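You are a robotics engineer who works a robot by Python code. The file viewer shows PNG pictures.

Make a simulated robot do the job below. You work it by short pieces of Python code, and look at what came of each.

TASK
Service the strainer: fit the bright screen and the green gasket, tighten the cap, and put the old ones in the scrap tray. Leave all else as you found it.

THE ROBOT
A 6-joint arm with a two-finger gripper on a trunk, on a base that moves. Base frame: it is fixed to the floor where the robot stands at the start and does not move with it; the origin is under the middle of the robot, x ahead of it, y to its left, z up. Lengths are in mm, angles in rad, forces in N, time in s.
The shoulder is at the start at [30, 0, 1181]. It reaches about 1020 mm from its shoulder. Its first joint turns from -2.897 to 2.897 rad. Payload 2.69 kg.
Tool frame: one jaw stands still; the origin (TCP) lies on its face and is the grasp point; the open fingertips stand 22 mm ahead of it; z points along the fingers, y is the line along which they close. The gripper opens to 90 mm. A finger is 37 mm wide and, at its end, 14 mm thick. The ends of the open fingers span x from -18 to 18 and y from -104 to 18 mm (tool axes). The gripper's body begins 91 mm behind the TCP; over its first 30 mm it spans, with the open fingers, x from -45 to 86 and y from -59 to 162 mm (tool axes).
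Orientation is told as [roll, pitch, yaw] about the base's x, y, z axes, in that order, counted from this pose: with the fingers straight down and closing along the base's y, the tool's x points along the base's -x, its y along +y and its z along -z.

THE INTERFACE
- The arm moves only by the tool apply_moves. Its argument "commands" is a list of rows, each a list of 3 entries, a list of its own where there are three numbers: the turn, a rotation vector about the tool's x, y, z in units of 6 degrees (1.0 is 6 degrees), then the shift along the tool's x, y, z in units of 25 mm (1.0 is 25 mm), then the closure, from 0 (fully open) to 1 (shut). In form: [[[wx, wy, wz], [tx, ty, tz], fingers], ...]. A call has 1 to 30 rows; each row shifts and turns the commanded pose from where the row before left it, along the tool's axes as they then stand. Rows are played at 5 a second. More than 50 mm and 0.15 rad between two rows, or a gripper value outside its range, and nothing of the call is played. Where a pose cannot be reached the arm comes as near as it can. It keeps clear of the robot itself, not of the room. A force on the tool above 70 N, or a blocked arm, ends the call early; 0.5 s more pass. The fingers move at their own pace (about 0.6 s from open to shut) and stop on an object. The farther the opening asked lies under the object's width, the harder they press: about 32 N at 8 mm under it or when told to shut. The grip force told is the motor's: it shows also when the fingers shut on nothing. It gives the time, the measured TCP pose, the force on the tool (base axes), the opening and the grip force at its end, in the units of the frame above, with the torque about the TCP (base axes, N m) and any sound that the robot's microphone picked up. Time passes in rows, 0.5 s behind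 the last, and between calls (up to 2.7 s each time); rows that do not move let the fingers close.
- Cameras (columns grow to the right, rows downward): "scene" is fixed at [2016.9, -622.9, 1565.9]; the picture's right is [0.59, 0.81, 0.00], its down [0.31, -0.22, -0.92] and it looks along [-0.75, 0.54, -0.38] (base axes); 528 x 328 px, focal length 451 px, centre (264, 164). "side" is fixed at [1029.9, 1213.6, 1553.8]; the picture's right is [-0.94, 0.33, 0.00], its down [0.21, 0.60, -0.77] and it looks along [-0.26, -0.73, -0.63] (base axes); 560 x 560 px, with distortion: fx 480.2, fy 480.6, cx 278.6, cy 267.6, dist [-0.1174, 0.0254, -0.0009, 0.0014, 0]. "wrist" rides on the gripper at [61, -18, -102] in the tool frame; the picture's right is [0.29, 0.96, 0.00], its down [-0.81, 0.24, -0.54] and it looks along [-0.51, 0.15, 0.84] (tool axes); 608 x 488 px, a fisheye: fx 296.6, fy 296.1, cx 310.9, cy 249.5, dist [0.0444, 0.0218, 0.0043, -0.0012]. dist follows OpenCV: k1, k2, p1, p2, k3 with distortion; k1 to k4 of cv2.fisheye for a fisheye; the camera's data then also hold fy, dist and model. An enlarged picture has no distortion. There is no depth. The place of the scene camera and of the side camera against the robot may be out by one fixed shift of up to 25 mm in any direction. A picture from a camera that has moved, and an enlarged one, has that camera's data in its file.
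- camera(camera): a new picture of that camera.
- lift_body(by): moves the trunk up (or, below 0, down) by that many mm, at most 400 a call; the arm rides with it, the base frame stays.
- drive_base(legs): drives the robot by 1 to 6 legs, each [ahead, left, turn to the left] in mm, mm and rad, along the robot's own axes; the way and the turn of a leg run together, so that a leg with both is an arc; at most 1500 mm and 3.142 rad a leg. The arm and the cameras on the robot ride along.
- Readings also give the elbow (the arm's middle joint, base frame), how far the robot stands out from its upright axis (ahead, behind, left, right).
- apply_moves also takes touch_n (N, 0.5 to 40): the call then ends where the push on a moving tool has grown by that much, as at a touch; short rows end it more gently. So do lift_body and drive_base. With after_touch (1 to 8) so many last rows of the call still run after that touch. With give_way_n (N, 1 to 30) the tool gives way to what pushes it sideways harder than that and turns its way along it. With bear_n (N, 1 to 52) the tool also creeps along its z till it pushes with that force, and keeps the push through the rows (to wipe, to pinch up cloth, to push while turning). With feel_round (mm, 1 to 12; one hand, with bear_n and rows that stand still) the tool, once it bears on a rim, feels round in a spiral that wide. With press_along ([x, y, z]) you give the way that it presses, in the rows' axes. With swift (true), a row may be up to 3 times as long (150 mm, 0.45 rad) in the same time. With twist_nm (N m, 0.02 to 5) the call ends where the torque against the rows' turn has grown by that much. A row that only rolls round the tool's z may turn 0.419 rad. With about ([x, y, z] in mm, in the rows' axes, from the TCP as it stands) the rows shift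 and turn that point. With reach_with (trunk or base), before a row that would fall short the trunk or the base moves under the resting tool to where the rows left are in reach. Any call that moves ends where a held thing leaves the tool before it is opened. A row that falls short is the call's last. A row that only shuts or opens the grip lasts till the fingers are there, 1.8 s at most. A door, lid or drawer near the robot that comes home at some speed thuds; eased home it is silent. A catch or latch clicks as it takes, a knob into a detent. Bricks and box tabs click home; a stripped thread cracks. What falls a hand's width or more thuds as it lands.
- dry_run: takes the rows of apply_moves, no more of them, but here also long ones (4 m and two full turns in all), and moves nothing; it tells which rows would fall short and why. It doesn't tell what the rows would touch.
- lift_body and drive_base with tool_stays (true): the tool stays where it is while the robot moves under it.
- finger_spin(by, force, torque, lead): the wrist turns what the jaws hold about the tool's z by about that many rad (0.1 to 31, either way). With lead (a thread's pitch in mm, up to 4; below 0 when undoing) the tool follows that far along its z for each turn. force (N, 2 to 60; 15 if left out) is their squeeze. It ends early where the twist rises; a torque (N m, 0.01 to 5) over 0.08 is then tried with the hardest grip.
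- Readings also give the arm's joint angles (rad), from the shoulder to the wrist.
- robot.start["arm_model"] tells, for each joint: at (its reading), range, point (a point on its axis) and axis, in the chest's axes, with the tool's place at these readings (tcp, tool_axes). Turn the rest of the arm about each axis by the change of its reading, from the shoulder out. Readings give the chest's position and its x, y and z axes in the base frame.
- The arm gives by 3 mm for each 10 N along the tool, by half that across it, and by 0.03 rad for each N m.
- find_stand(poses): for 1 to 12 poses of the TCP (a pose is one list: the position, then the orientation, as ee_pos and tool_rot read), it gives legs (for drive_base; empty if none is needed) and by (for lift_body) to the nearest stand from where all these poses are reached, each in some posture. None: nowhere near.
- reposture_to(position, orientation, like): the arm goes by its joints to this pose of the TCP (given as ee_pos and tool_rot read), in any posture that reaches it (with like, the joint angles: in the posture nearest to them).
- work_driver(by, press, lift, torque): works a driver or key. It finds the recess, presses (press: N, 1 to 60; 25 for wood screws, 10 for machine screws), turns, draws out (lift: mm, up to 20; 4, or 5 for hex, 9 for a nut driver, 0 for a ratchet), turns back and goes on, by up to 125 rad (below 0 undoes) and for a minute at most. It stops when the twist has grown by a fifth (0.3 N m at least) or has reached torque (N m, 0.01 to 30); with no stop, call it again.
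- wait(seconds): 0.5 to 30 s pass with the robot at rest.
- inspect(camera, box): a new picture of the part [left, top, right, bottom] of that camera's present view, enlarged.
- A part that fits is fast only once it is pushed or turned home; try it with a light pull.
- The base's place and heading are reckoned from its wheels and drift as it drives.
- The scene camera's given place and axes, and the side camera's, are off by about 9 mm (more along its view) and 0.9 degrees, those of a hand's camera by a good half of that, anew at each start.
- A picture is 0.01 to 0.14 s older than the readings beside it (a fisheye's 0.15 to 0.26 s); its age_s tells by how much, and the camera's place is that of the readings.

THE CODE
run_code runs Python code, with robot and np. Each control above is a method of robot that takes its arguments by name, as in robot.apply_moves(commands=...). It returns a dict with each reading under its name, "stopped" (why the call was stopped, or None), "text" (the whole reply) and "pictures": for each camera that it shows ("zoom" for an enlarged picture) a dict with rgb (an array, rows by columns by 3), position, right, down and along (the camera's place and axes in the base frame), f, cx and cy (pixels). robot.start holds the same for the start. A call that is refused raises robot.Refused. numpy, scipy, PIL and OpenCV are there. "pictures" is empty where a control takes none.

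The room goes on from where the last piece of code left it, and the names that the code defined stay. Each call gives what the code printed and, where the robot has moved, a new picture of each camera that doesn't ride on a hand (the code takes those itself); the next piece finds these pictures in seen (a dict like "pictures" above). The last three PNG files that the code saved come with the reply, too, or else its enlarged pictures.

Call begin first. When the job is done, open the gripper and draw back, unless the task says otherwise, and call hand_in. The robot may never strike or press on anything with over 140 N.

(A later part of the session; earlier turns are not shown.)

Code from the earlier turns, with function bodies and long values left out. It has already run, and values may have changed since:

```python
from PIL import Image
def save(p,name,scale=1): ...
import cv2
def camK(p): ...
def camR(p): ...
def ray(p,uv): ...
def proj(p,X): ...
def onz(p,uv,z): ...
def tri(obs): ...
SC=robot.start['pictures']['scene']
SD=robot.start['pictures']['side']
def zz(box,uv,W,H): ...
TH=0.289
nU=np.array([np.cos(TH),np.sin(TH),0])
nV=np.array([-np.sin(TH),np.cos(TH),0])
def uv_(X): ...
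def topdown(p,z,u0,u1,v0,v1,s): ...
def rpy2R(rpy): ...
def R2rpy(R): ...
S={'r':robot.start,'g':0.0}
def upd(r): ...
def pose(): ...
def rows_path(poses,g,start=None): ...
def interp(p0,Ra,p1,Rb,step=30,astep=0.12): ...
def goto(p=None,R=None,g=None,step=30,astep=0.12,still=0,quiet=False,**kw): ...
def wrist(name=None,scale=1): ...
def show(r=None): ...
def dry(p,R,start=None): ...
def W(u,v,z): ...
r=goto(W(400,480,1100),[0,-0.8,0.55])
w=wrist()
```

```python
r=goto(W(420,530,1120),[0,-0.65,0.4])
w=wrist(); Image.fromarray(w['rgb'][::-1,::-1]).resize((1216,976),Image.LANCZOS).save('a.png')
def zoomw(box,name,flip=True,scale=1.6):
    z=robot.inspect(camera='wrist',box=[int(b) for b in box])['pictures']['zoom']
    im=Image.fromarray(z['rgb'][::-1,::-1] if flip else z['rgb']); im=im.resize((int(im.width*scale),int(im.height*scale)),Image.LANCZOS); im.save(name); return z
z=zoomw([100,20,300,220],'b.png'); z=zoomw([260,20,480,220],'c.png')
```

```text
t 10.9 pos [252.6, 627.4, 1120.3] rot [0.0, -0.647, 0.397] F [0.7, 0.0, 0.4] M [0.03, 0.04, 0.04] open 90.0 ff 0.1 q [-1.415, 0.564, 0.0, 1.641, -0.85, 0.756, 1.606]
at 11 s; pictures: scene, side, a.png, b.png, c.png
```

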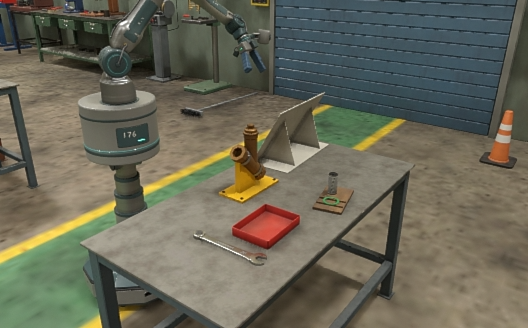

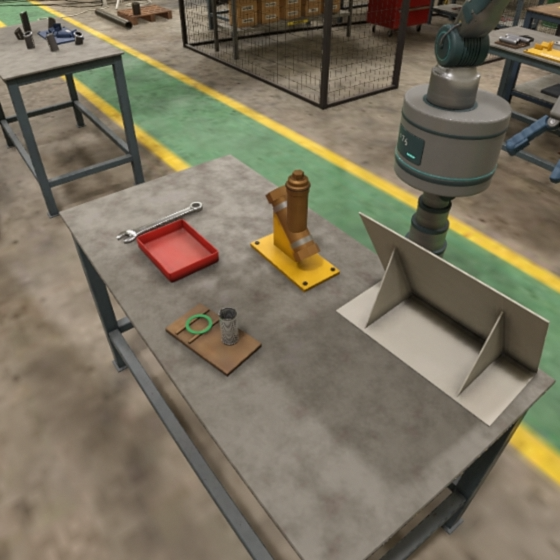

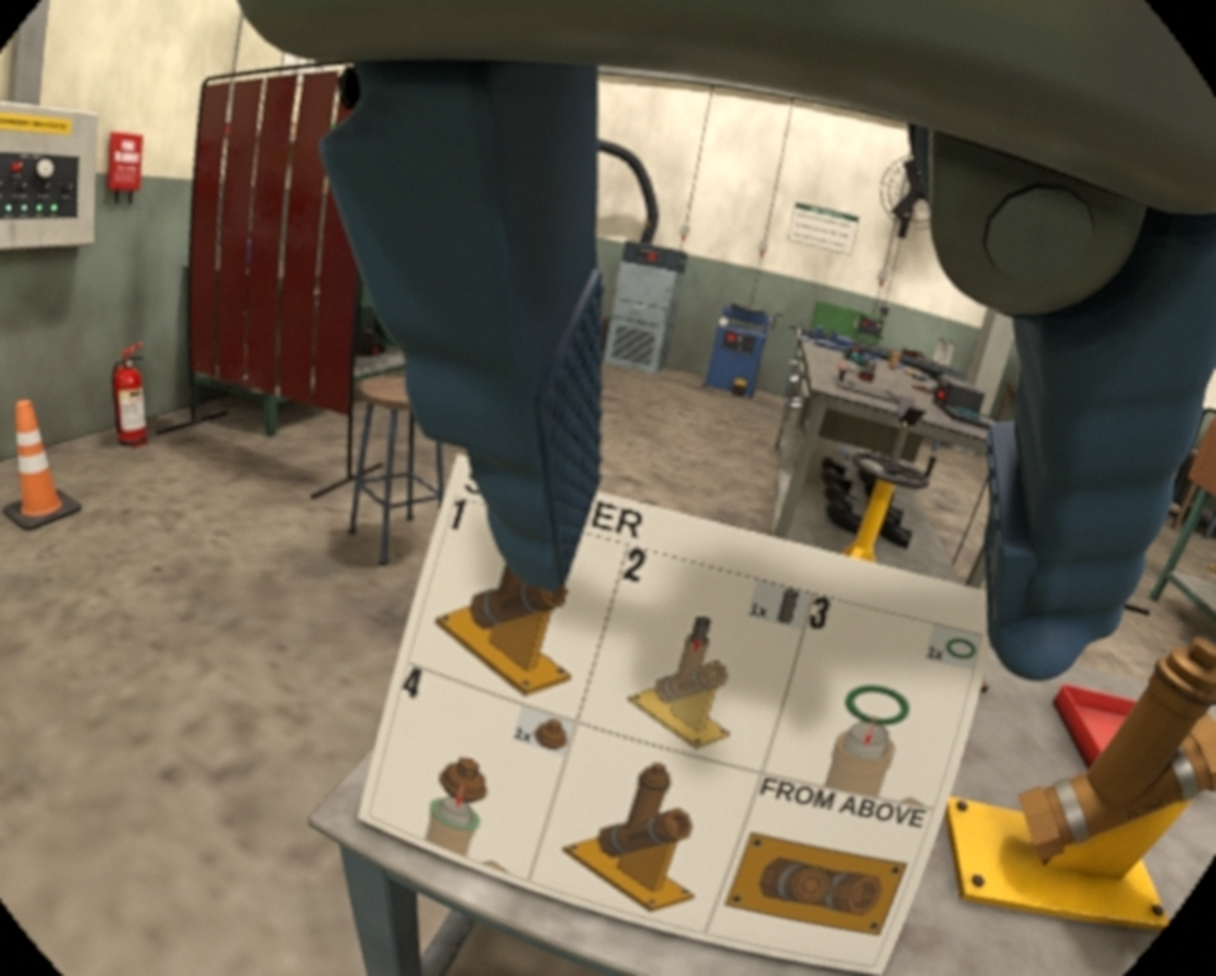

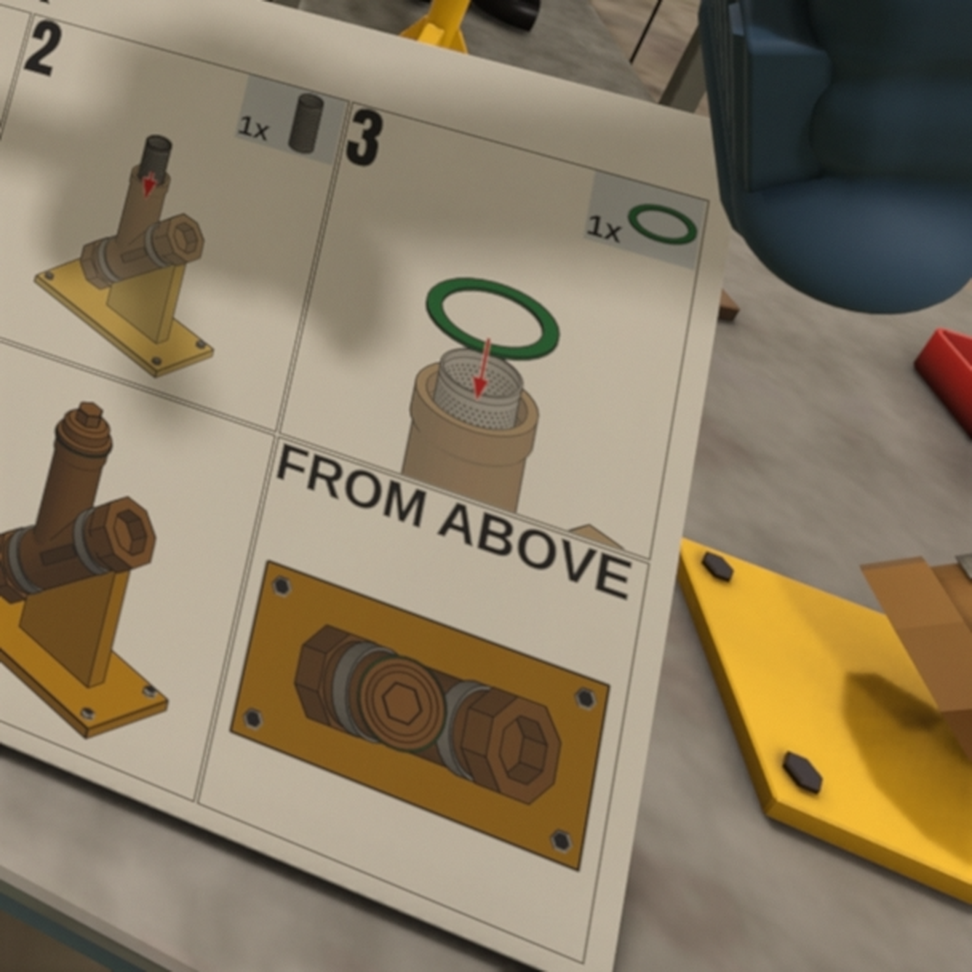

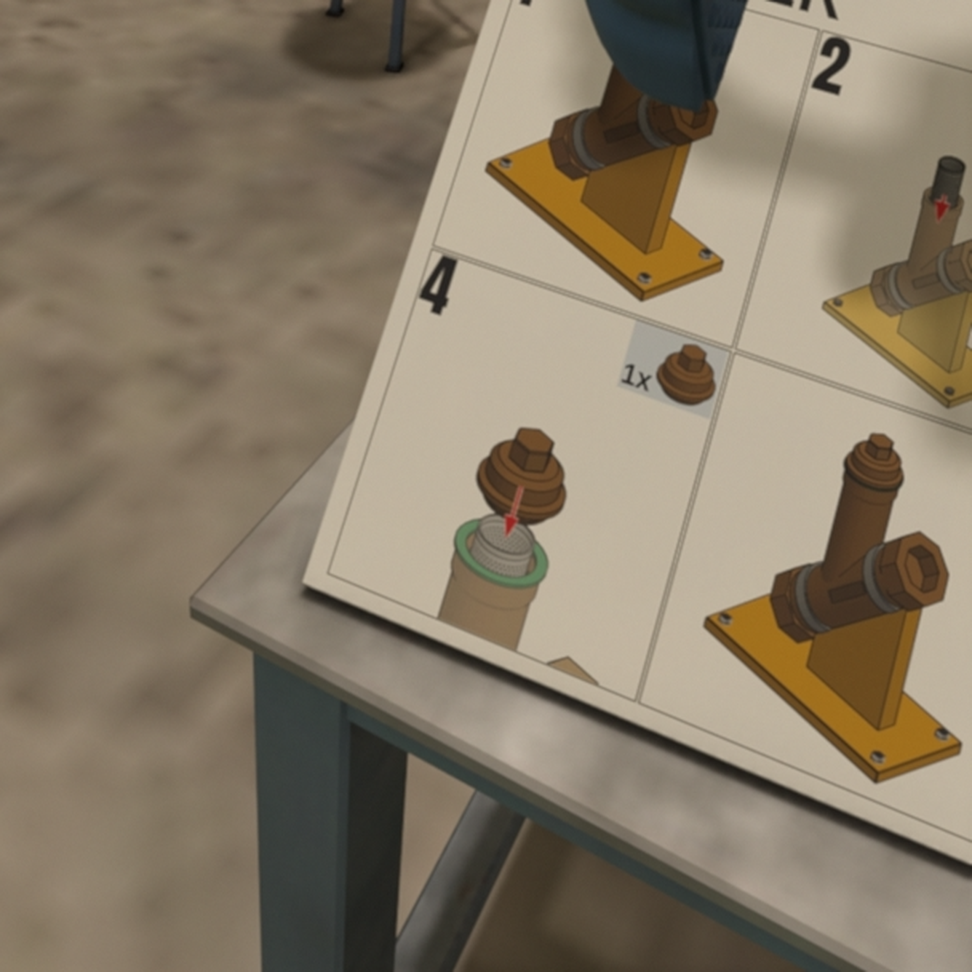

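```python
r=goto([400,330,1150],[0,-0.4,0.75])
r=goto(W(450,100,1100),[0,0,TH])
w1=wrist('a.png',2)
r=goto(W(380,0,950),[0,0,TH])
w2=wrist('b.png',2)
```

```text
t 13.7 pos [401.6, 328.4, 1153.0] rot [0.0, -0.403, 0.754] F [-0.5, 0.6, 0.3] M [-0.01, -0.02, 0.05] open 90.0 ff 0.0 q [-0.719, 0.117, 0.0, 2.143, 0.028, 0.478, -0.058]  
t 15.3 pos [402.0, 225.9, 1098.8] rot [0.0, 0.0, 0.286] F [-0.4, -0.5, 0.1] M [0.04, 0.0, 0.0] open 90.0 ff 0.1 q [-0.548, 0.237, 0.0, 2.091, 0.0, 0.813, 0.264]  
t 17.0 pos [361.7, 108.2, 949.8] rot [0.001, -0.001, 0.287] F [0.2, -0.8, -0.3] M [-0.01, -0.01, 0.03] open 90.0 ff 0.0 q [-0.312, 0.414, 0.0, 2.431, 0.005, 0.295, 0.021]
at 17 s; pictures: scene, side, a.png, b.png
```

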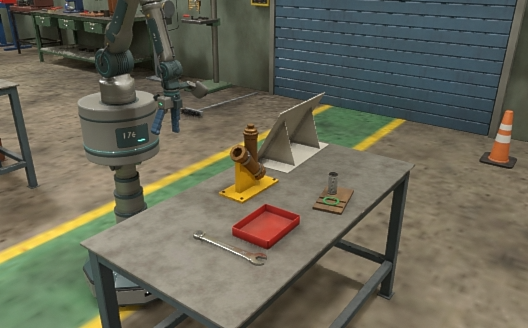

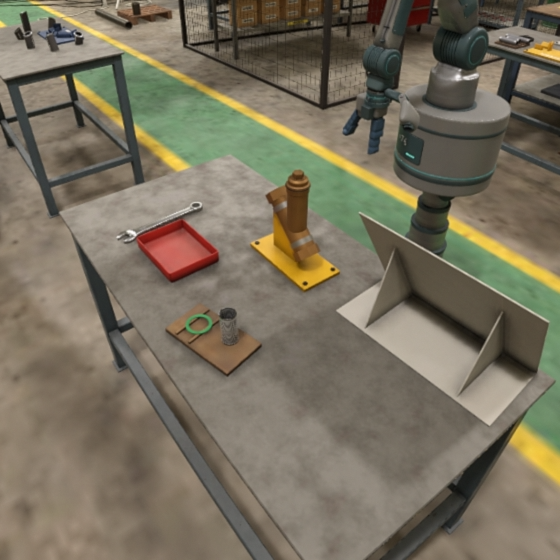

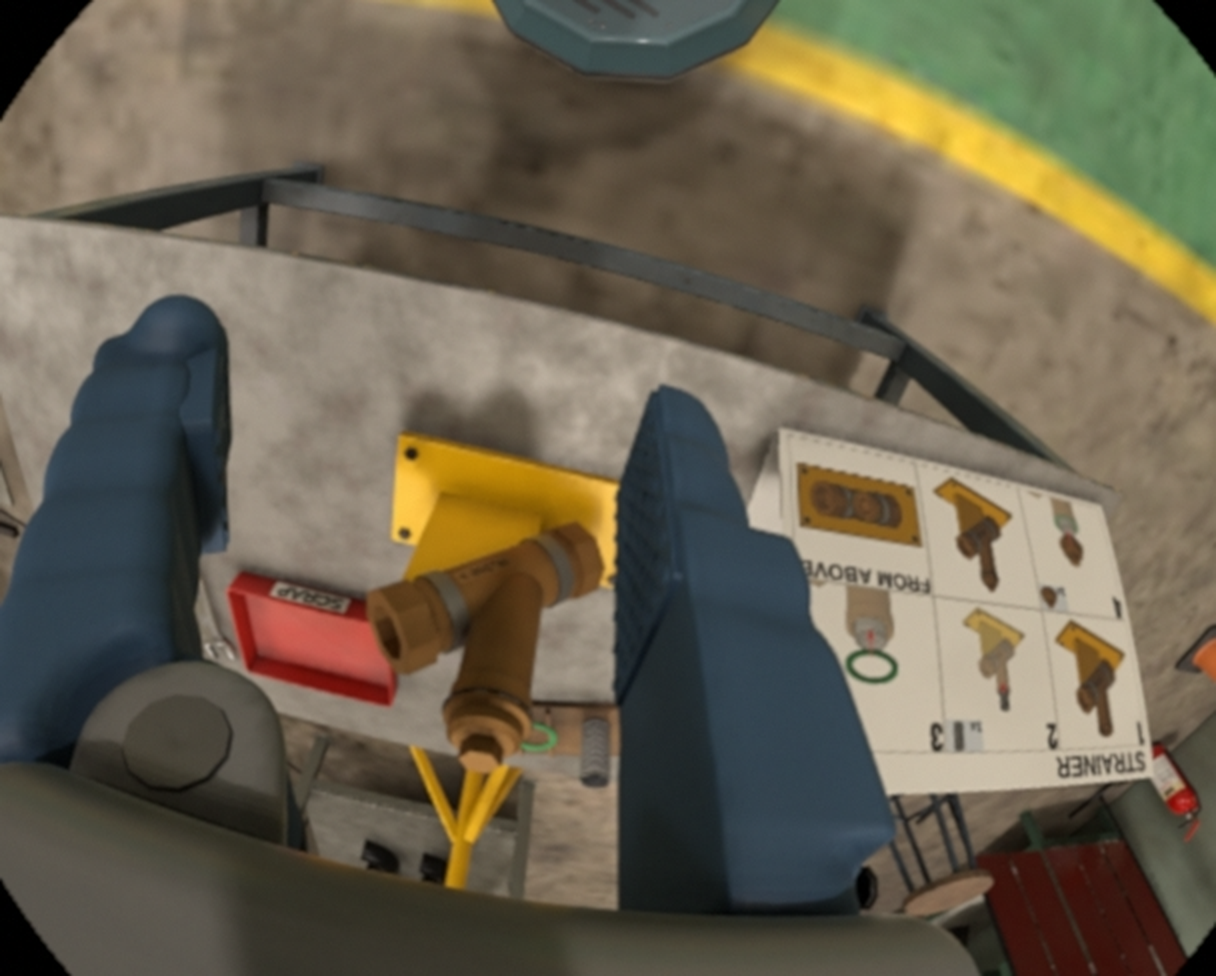

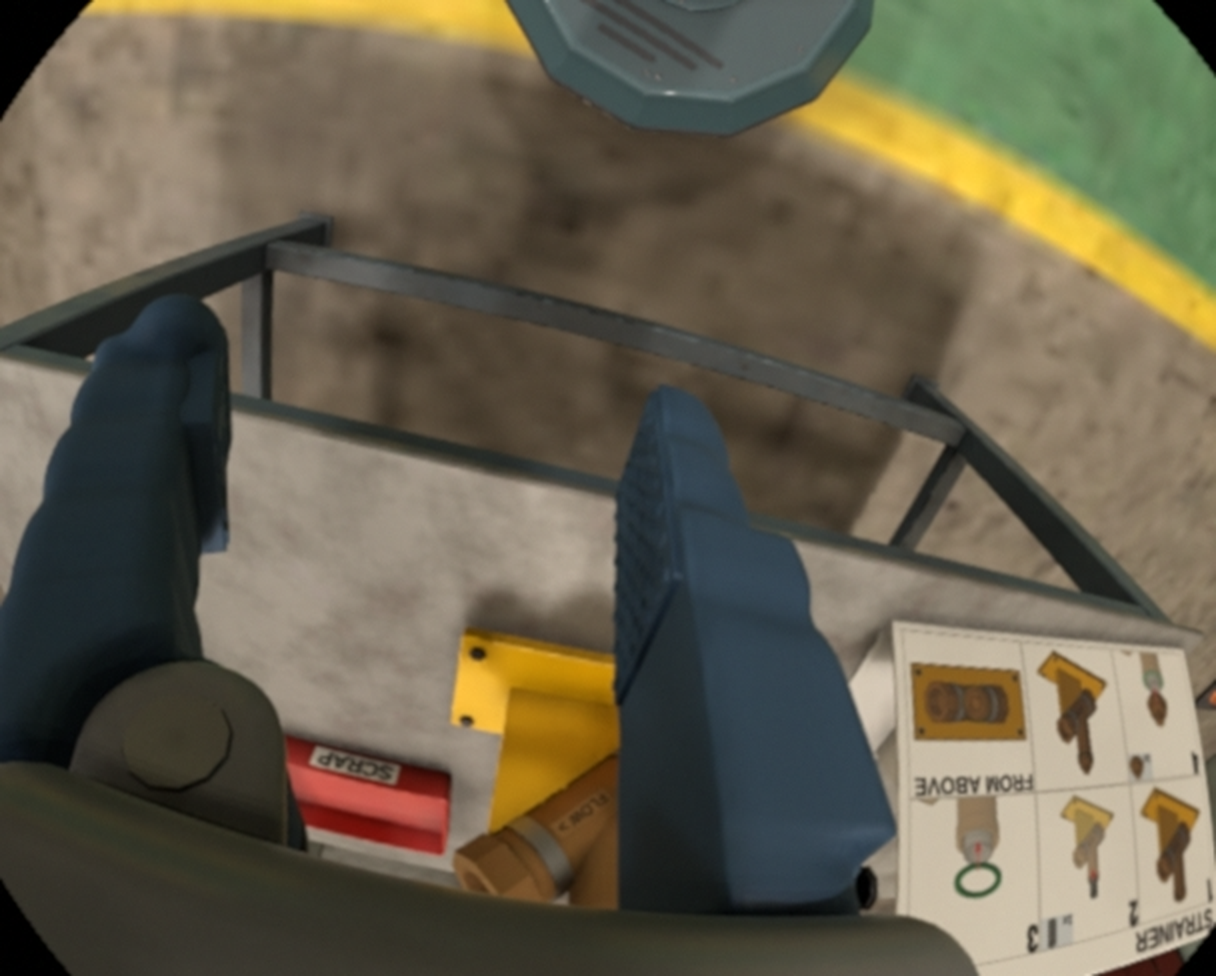

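```python
h=lambda a:(a[0]/2-0.25,a[1]/2-0.25)
for nm,a,b in [('barL',(267,181),(268,243)),('barR',(906,341),(964,425)),('footL',(323,164),(332,214)),('footR',(866,307),(913,374)),('signB',(780,429),(893,622)),('tabcorner',(1116,490),(1203,632)),('bolt',(412,454),(478,653))]:
    X,e=tri([(w1,h(a)),(w2,h(b))]); print(nm,uv_(X),e)
for nm,a in [('footL',(332,214)),('footR',(913,374))]: print(nm,uv_(onz(w2,h(a),0)))
for z in (150,200,250): print(z,uv_(onz(w2,h((268,243)),z)),uv_(onz(w2,h((640,320)),z)),uv_(onz(w2,h((964,425)),z)), 'base',uv_(onz(w2,h((680,135)),z)))
print('signtop',*tri([(SC,(280,113)),(SD,(360,213))]), uv_(tri([(SC,(280,113)),(SD,(360,213))])[0]))
print('edge',uv_(onz(w2,h((400,438)),772)),uv_(onz(w2,h((1000,580)),772)))
X,e=tri([(w1,h((481,755))),(SD,zz([230,160,360,300],(292,52),560,560)),(SC,zz([200,110,300,210],(266,49),528,328))]);print(X,uv_(X),e)
```

```text
barL [ 553. -521.  180.] [1.7, 1.7]
barR [522. 682. 177.] [2.2, 2.2]
footL [ 529. -509.  -21.] [0.4, 0.4]
footR [518. 700. -83.] [3.5, 3.5]
signB [565. 286. 729.] [0.3, 0.3]
tabcorner [501. 723. 724.] [2.5, 2.5]
bolt [680. -29. 738.] [0.3, 0.3]
footL [ 525. -499.    0.]
footR [506. 645.   0.]
150 [ 561. -540.  150.] [543.  78. 150.] [530. 702. 150.] base [259.  49. 150.]
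200 [ 548. -511.  200.] [530.  73. 200.] [518. 663. 200.] base [262.  45. 200.]
250 [ 534. -482.  250.] [518.  67. 250.] [507. 623. 250.] base [266.  42. 250.]
signtop [ 598.737  495.899 1036.954] [11.0, 11.0] [ 715.  305. 1037.]
edge [485. -96. 772.] [476. 309. 772.]
[ 651.315  295.138 1026.112] [ 708.   97. 1026.] [19.0, 7.9, 20.4]
at 17 s; pictures: none, as the robot has not moved
```

```python
r=goto(W(400,-30,1150),[0,0,TH])
r=upd(robot.drive_base(legs=[[0,0,0.312],[190,30,0]])); print(r['text'])
w3=wrist('a.png',2)
```

```text
t 19.0 pos [395.2, 86.8, 1150.7] rot [-0.001, 0.001, 0.287] F [0.8, -0.2, 0.9] M [-0.03, -0.03, 0.0] open 90.0 ff 0.0 q [-0.236, 0.026, 0.0, 2.196, -0.002, 0.92, -0.052]  
time: 22.0
ee_pos: [532.5, 287.3, 1150.3]
tool_rot: [-0.001, 0.001, 0.588]
ft_force: [0.8, -0.3, 0.5]
moment: [0.03, 0.0, -0.01]
opening: 90.0
finger_force: 0.0
joint angles: [-0.236, 0.026, 0.0, 2.196, -0.002, 0.918, -0.052]
elbow: [252.6, 119.7, 1586.2]
trunk travel left (down, up): [-250.0, 290.0]
robot x, y, heading: [178.0, 89.6, 0.301]
stands out: [450.0, 270.0, 270.0, 270.0]
chest position: [182.7, 88.4, 1180.1]
chest axes: [[0.9552, 0.2959, -0.0021], [-0.2959, 0.9552, -0.0004], [0.0019, 0.001, 1.0]]
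at 22 s; pictures: scene, side, a.png
```

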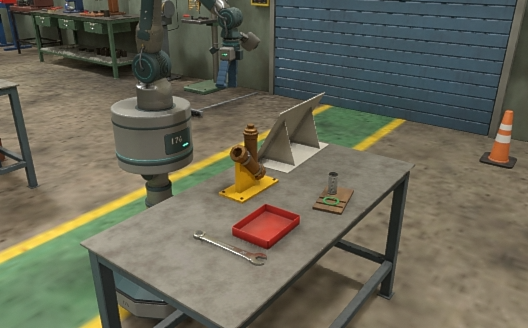

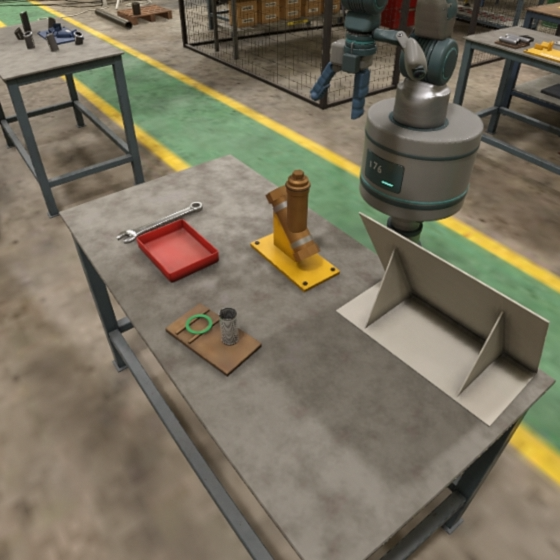

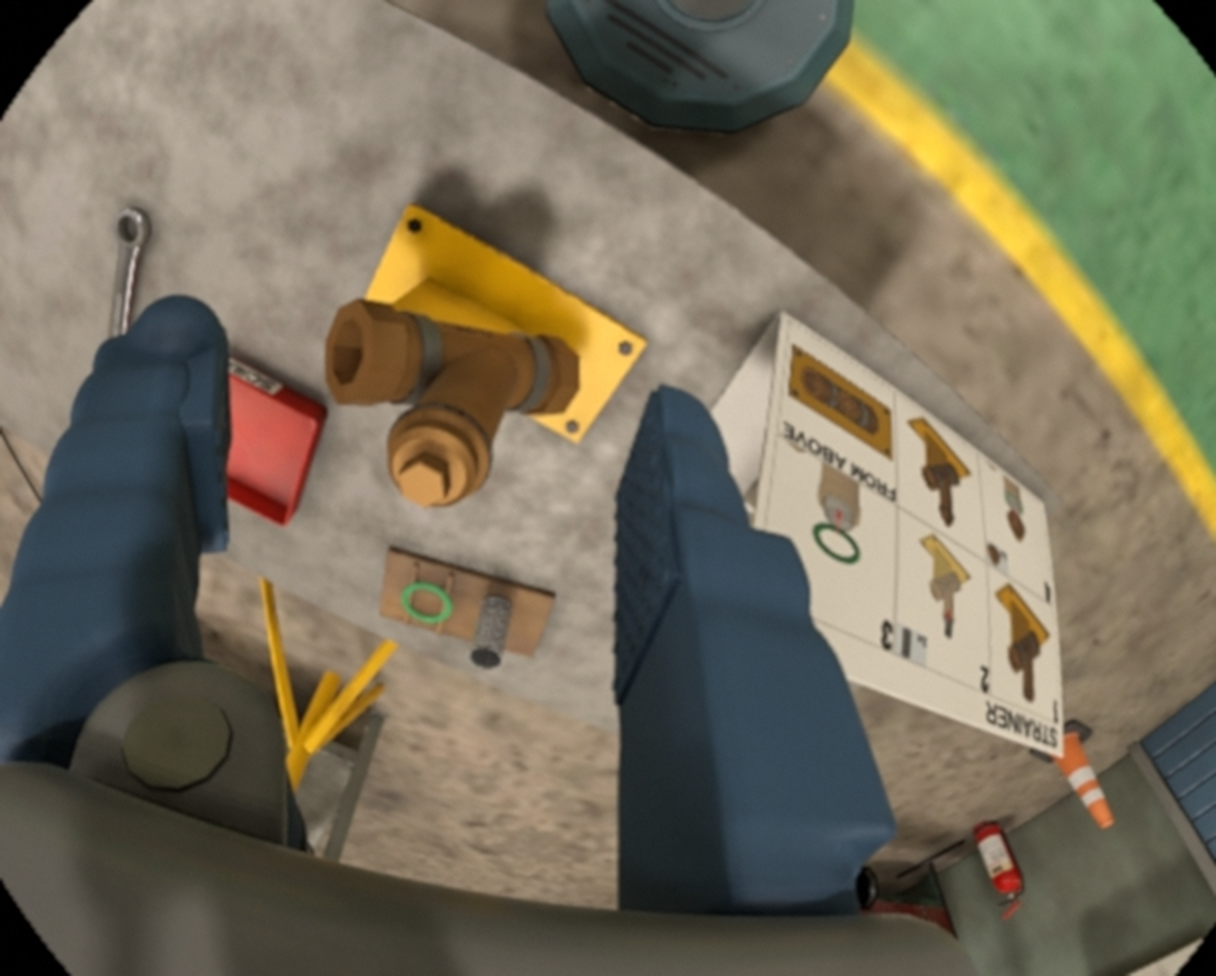

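```python
r=goto(W(500,-40,1170),[0,0,TH])
w4=wrist('a.png',2)
z=robot.inspect(camera='scene',box=[90,260,230,328])['pictures']['zoom'];save(z,'b.png',2)
```

```text
t 23.9 pos [489.6, 104.4, 1171.7] rot [0.003, 0.002, 0.291] F [0.7, 0.8, 0.4] M [-0.03, 0.0, -0.02] open 90.0 ff 0.0 q [0.274, -0.232, 0.0, 2.391, 0.002, 0.984, -0.265]
at 24 s; pictures: scene, side, a.png, b.png
```

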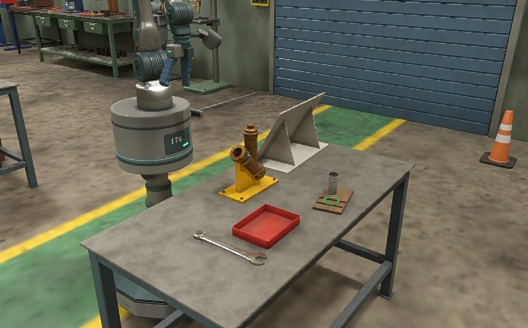

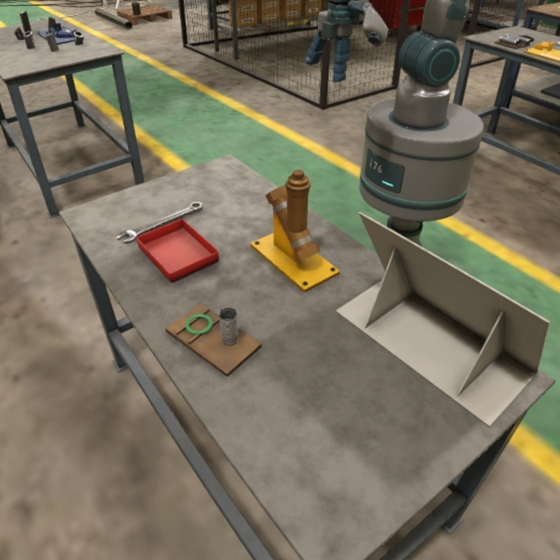

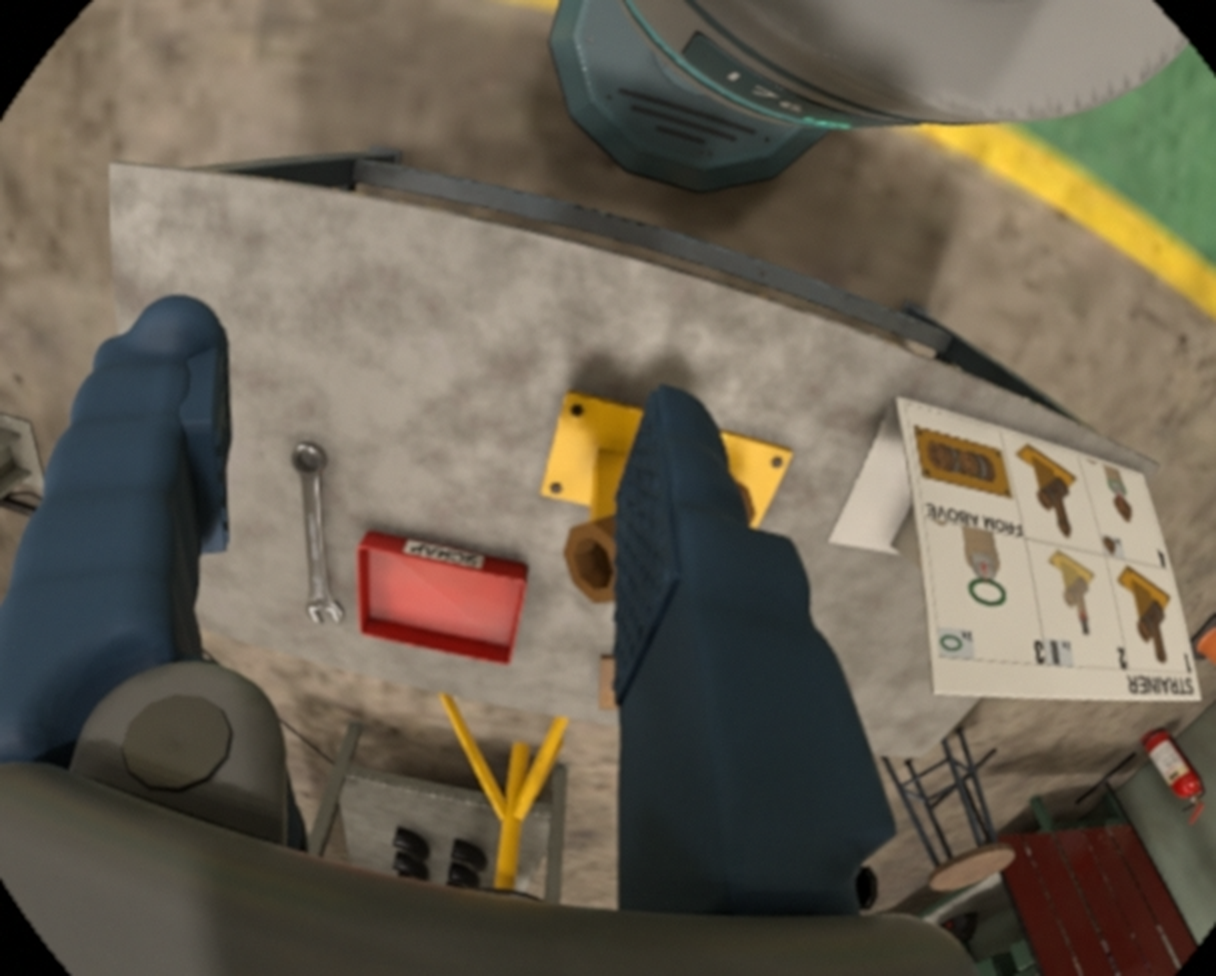

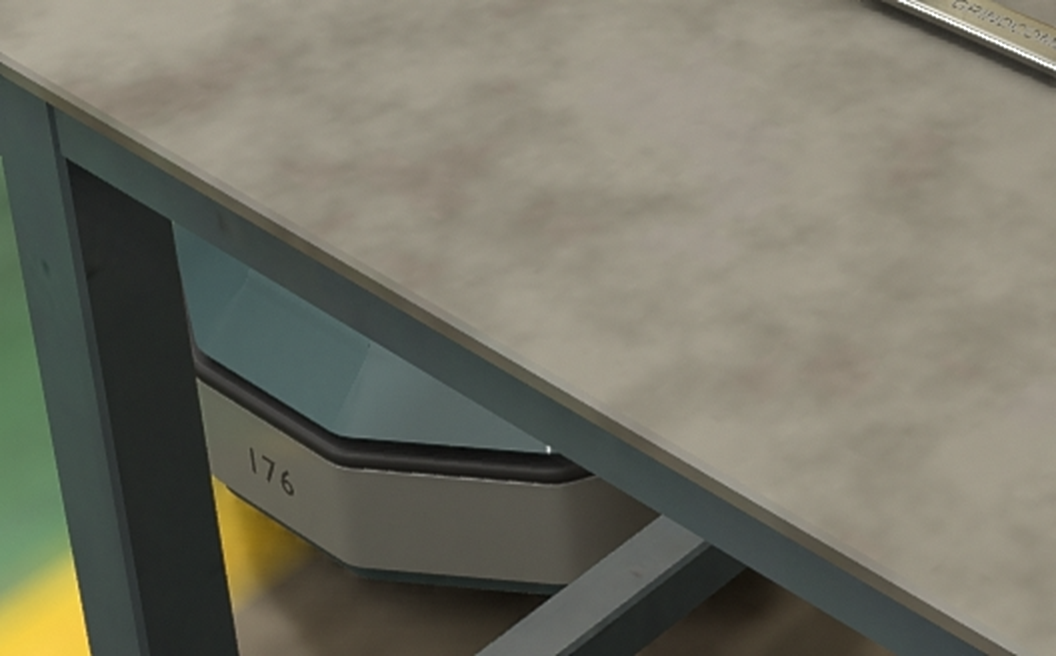

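```python
print('base',uv_(onz(w4,h((697,192)),170)),'bar',uv_(onz(w4,h((688,236)),170)))
for nm,a,b in [('bolt1',(414,226),(577,410)),('bolt2',(625,348),(777,462)),('ring',(131,228),(309,458)),('tray',(326,409),(527,566)),('tray2',(284,524),(510,662)),('signB',(783,312),(897,397)),('signT',(754,527),(935,694))]:
    X,e=tri([(w3,h(a)),(w4,h(b))]); print(nm,uv_(X),e)
print('gasket',uv_(onz(w3,h((427,602)),775)),'screen',uv_(onz(w3,h((486,657)),850)),'jaw',uv_(onz(w4,h((325,613)),760)))
```

```text
base [453.  86. 170.] bar [534.  96. 170.]
bolt1 [675. -33. 741.] [0.9, 0.9]
bolt2 [672. 182. 738.] [0.9, 0.9]
ring [ 815. -310.  736.] [1.7, 1.7]
tray [887. -39. 735.] [0.7, 0.7]
tray2 [1025.  -31.  767.] [1.9, 1.9]
signB [564. 283. 726.] [0.2, 0.2]
signT [ 617.  185. 1086.] [9.7, 9.7]
gasket [1024.  151.  775.] screen [983. 221. 850.] jaw [1027. -280.  760.]
at 24 s; pictures: none, as the robot has not moved
```

```python
for nm,w_,a in [('tripod1',w4,(445,697)),('tripod2',w4,(566,720)),('tableleg',w4,(355,725)),('stool',w4,(885,760)),('stool2',w4,(960,730)),('cable',w4,(300,735)),('cable2',w4,(30,510)),('box',w4,(40,480)),('box2',w4,(28,418)),('tripod1',w3,(265,580)),('cable',w3,(5,432))]:
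    print(nm,uv_(onz(w_,h(a),0)))
r=goto(W(560,-330,1200),[0,-0.45,TH-0.6])
w5=wrist('a.png',2)
def topdown(p,z,u0,u1,v0,v1,s):
    us=np.arange(u1,u0,-s);vs=np.arange(v1,v0,-s)
    U,V=np.meshgrid(us,vs,indexing='ij');X=U[...,None]*nU+V[...,None]*nV;X[...,2]=z
    X=X.reshape(-1,3);c=(X-p['position'])@camR(p).T
    uv=proj(p,X); bad=(c[:,2]<=0)|(np.hypot(c[:,0],c[:,1])>(3 if p.get('model')=='fisheye' else 1.1)*c[:,2]); uv[bad]=-10
    m=uv.reshape(*U.shape,2).astype(np.float32)
    return cv2.remap(p['rgb'],m[...,0],m[...,1],cv2.INTER_LINEAR)
a=topdown(w5,0,-200,3000,-2400,1600,4)
for u in range(0,3000,500): cv2.line(a,(0,(3000-u)//4),(15,(3000-u)//4),(255,0,0),2); cv2.putText(a,str(u),(18,(3000-u)//4),0,0.5,(255,255,0))
for v in range(-2000,1600,500): cv2.putText(a,'|'+str(v),((1600-v)//4,15),0,0.5,(255,255,0))
Image.fromarray(a).save('b.png')
```

```text
tripod1 [2172. -175.    0.]
tripod2 [2154.  257.    0.]
tableleg [2498. -509.    0.]
stool [2132. 1606.    0.]
stool2 [1890. 1841.    0.]
cable [2693. -755.    0.]
cable2 [ 1863. -1825.     0.]
box [ 1704. -1719.     0.]
box2 [ 1462. -1702.     0.]
tripod1 [2058. -224.    0.]
cable [ 2095. -1273.     0.]
t 27.2 pos [626.9, -160.1, 1200.4] rot [-0.001, -0.452, -0.316] F [0.6, -0.2, -0.4] M [0.04, -0.02, 0.03] open 90.0 ff 0.1 q [0.913, 0.028, 0.0, 2.115, 0.237, 0.576, -0.468]
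at 27 s; pictures: scene, side, a.png, b.png
```

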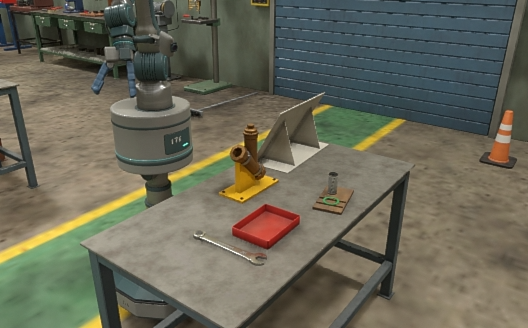

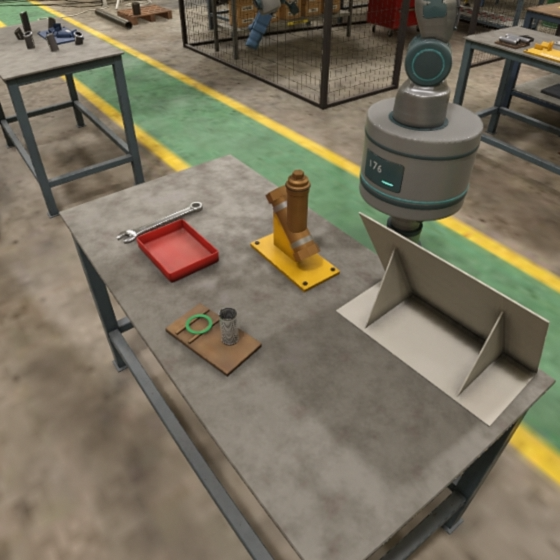

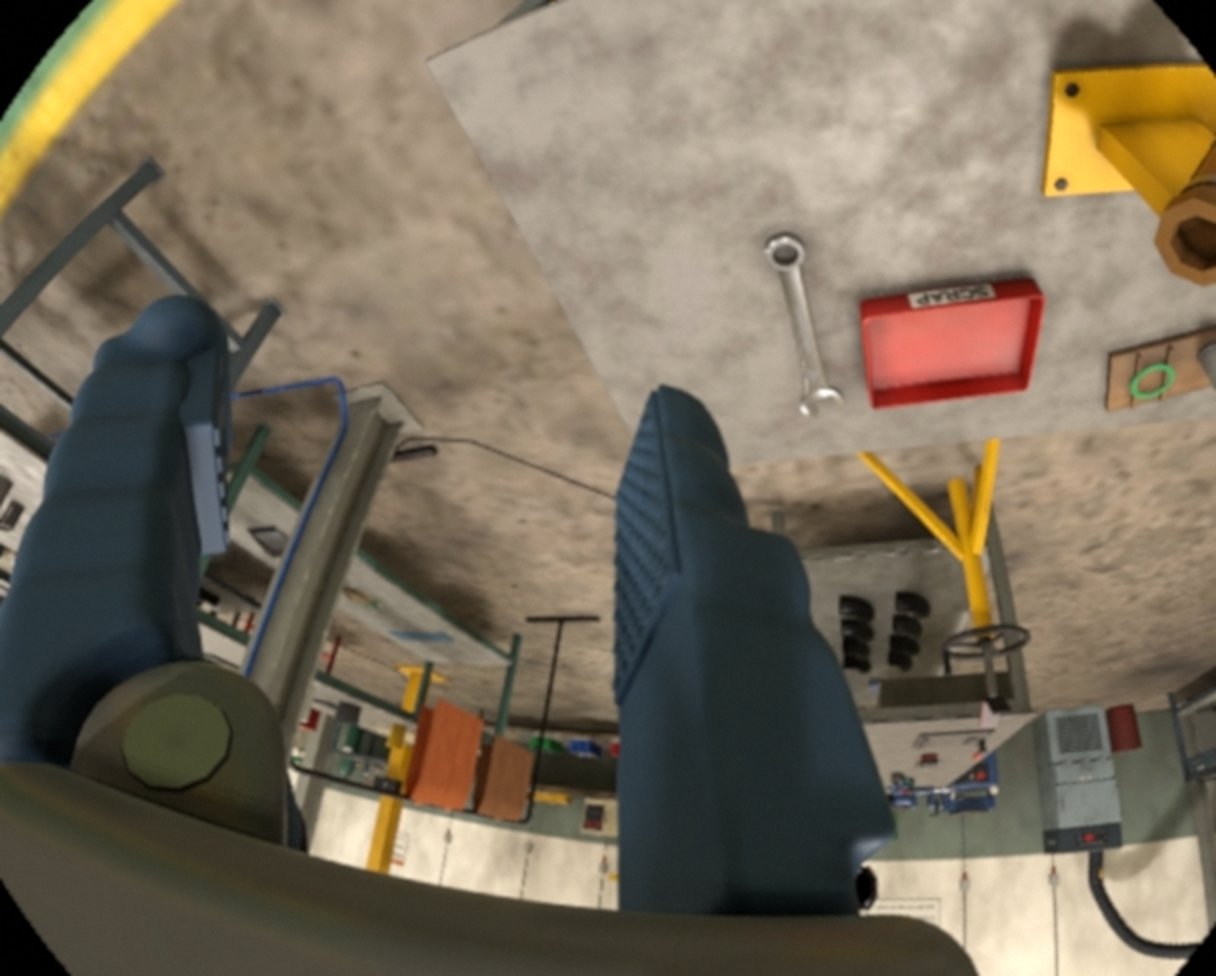

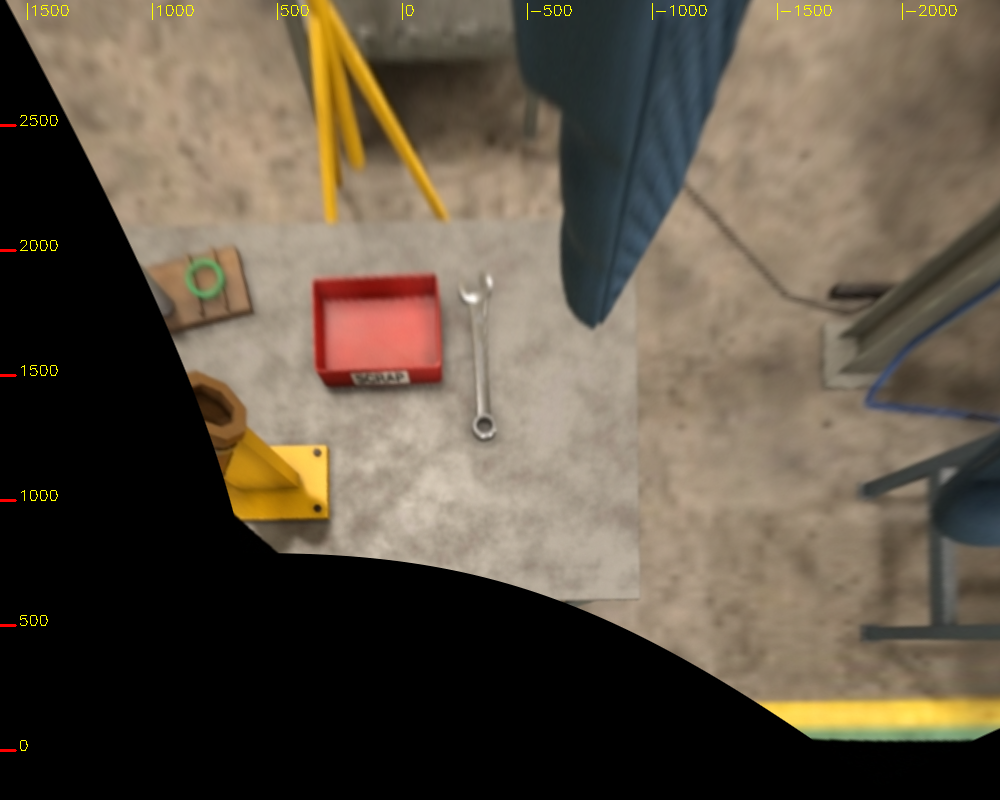

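```python
r=goto(W(560,35,1200),[0,-0.2,0.30])
r=upd(robot.drive_base(legs=[[-70,0,0],[0,-1120,0]])); show(r); print(r['robot x, y, heading'],uv_(np.array(r['robot x, y, heading'][:2]+[0])))
w6=wrist('a.png',2)
def floormap(w_,name):
    a=topdown(w_,0,-200,3000,-2400,1600,4)
    for u in range(0,3000,500): cv2.line(a,(0,(3000-u)//4),(15,(3000-u)//4),(255,0,0),2); cv2.putText(a,str(u),(18,(3000-u)//4),0,0.5,(255,255,0))
    for v in range(-2000,1600,500): cv2.putText(a,'|'+str(v),((1600-v)//4,15),0,0.5,(255,255,0))
    c=uv_(np.array(S['r']['robot x, y, heading'][:2]+[0])); cv2.circle(a,(int((1600-c[1])/4),int((3000-c[0])/4)),68,(0,255,255),1)
    Image.fromarray(a).save(name)
floormap(w6,'b.png')
```

```text
t 30.9 pos [528.7, 194.2, 1197.1] rot [-0.003, -0.203, 0.307] F [0.7, 0.2, -0.1] M [0.02, -0.04, -0.01] open 90.0 ff 0.0 q [0.002, -0.239, 0.0, 2.335, 0.0, 0.841, -0.005]  
t 37.0 pos [795.0, -881.3, 1196.4] rot [-0.002, -0.203, 0.307] F [0.7, 0.2, -0.4] M [0.02, 0.04, 0.02] open 90.0 ff 0.1 q [0.003, -0.239, 0.0, 2.335, 0.002, 0.843, -0.009]  
[443.3, -987.6, 0.302] [  143. -1073.     0.]
at 37 s; pictures: scene, side, a.png, b.png
```

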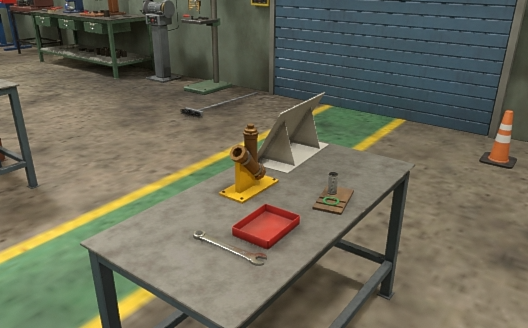

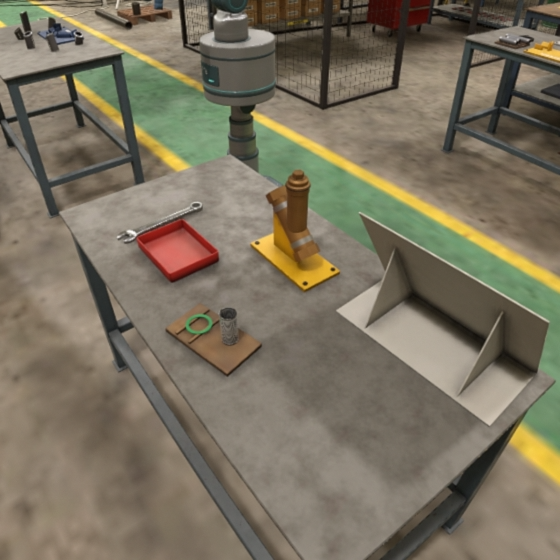

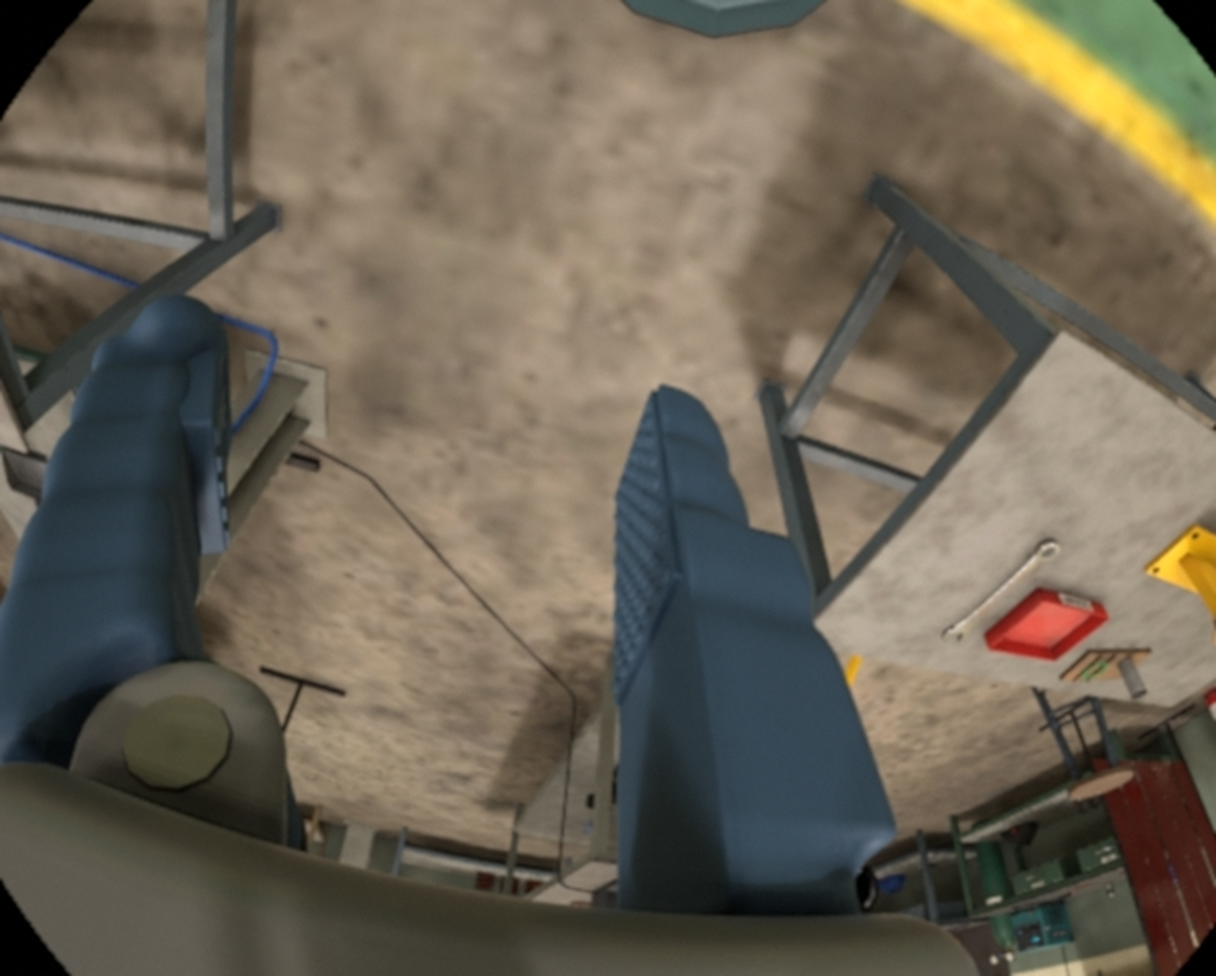

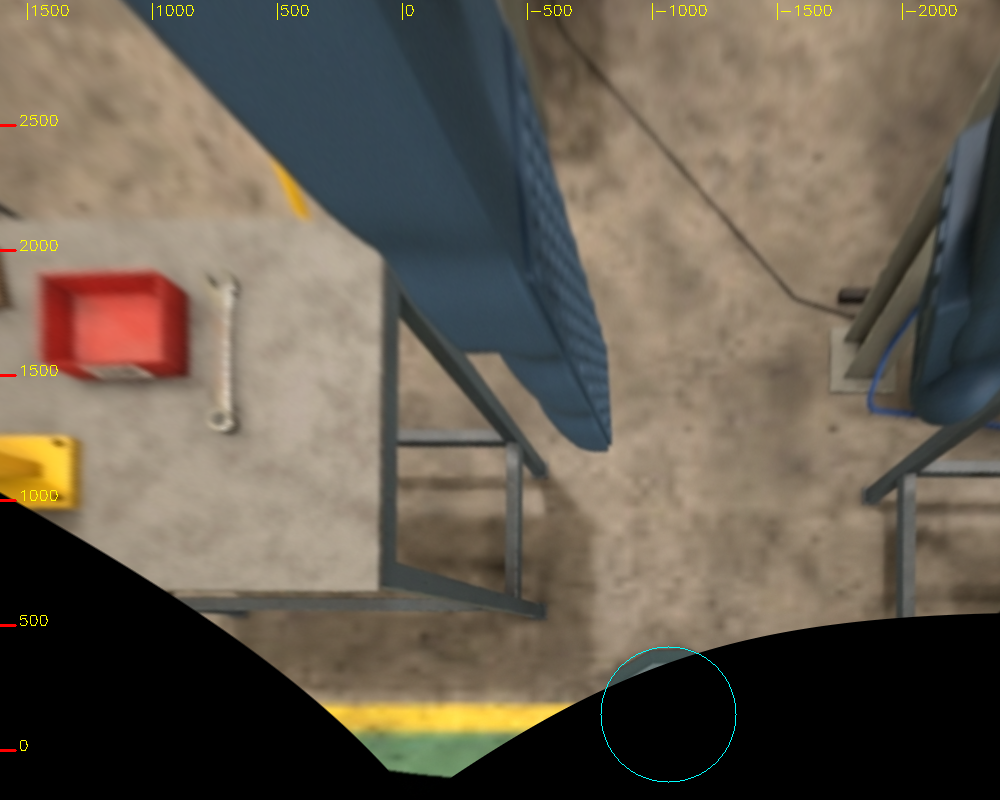

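```python
r=upd(robot.drive_base(legs=[[1370,30,0],[0,0,1.558]])); show(r); print(r['robot x, y, heading'],uv_(np.array(r['robot x, y, heading'][:2]+[0])))
w7=wrist('a.png',2); floormap(w7,'b.png')
```

```text
t 47.5 pos [1668.2, -171.5, 1197.2] rot [-0.005, -0.203, 1.8] F [-0.3, 0.2, -0.1] M [0.04, 0.0, -0.05] open 90.0 ff 0.1 q [0.003, -0.239, 0.0, 2.335, -0.002, 0.841, -0.005]  
[1746.5, -524.9, 1.791] [ 1524. -1001.     0.]
at 47 s; pictures: scene, side, a.png, b.png
```

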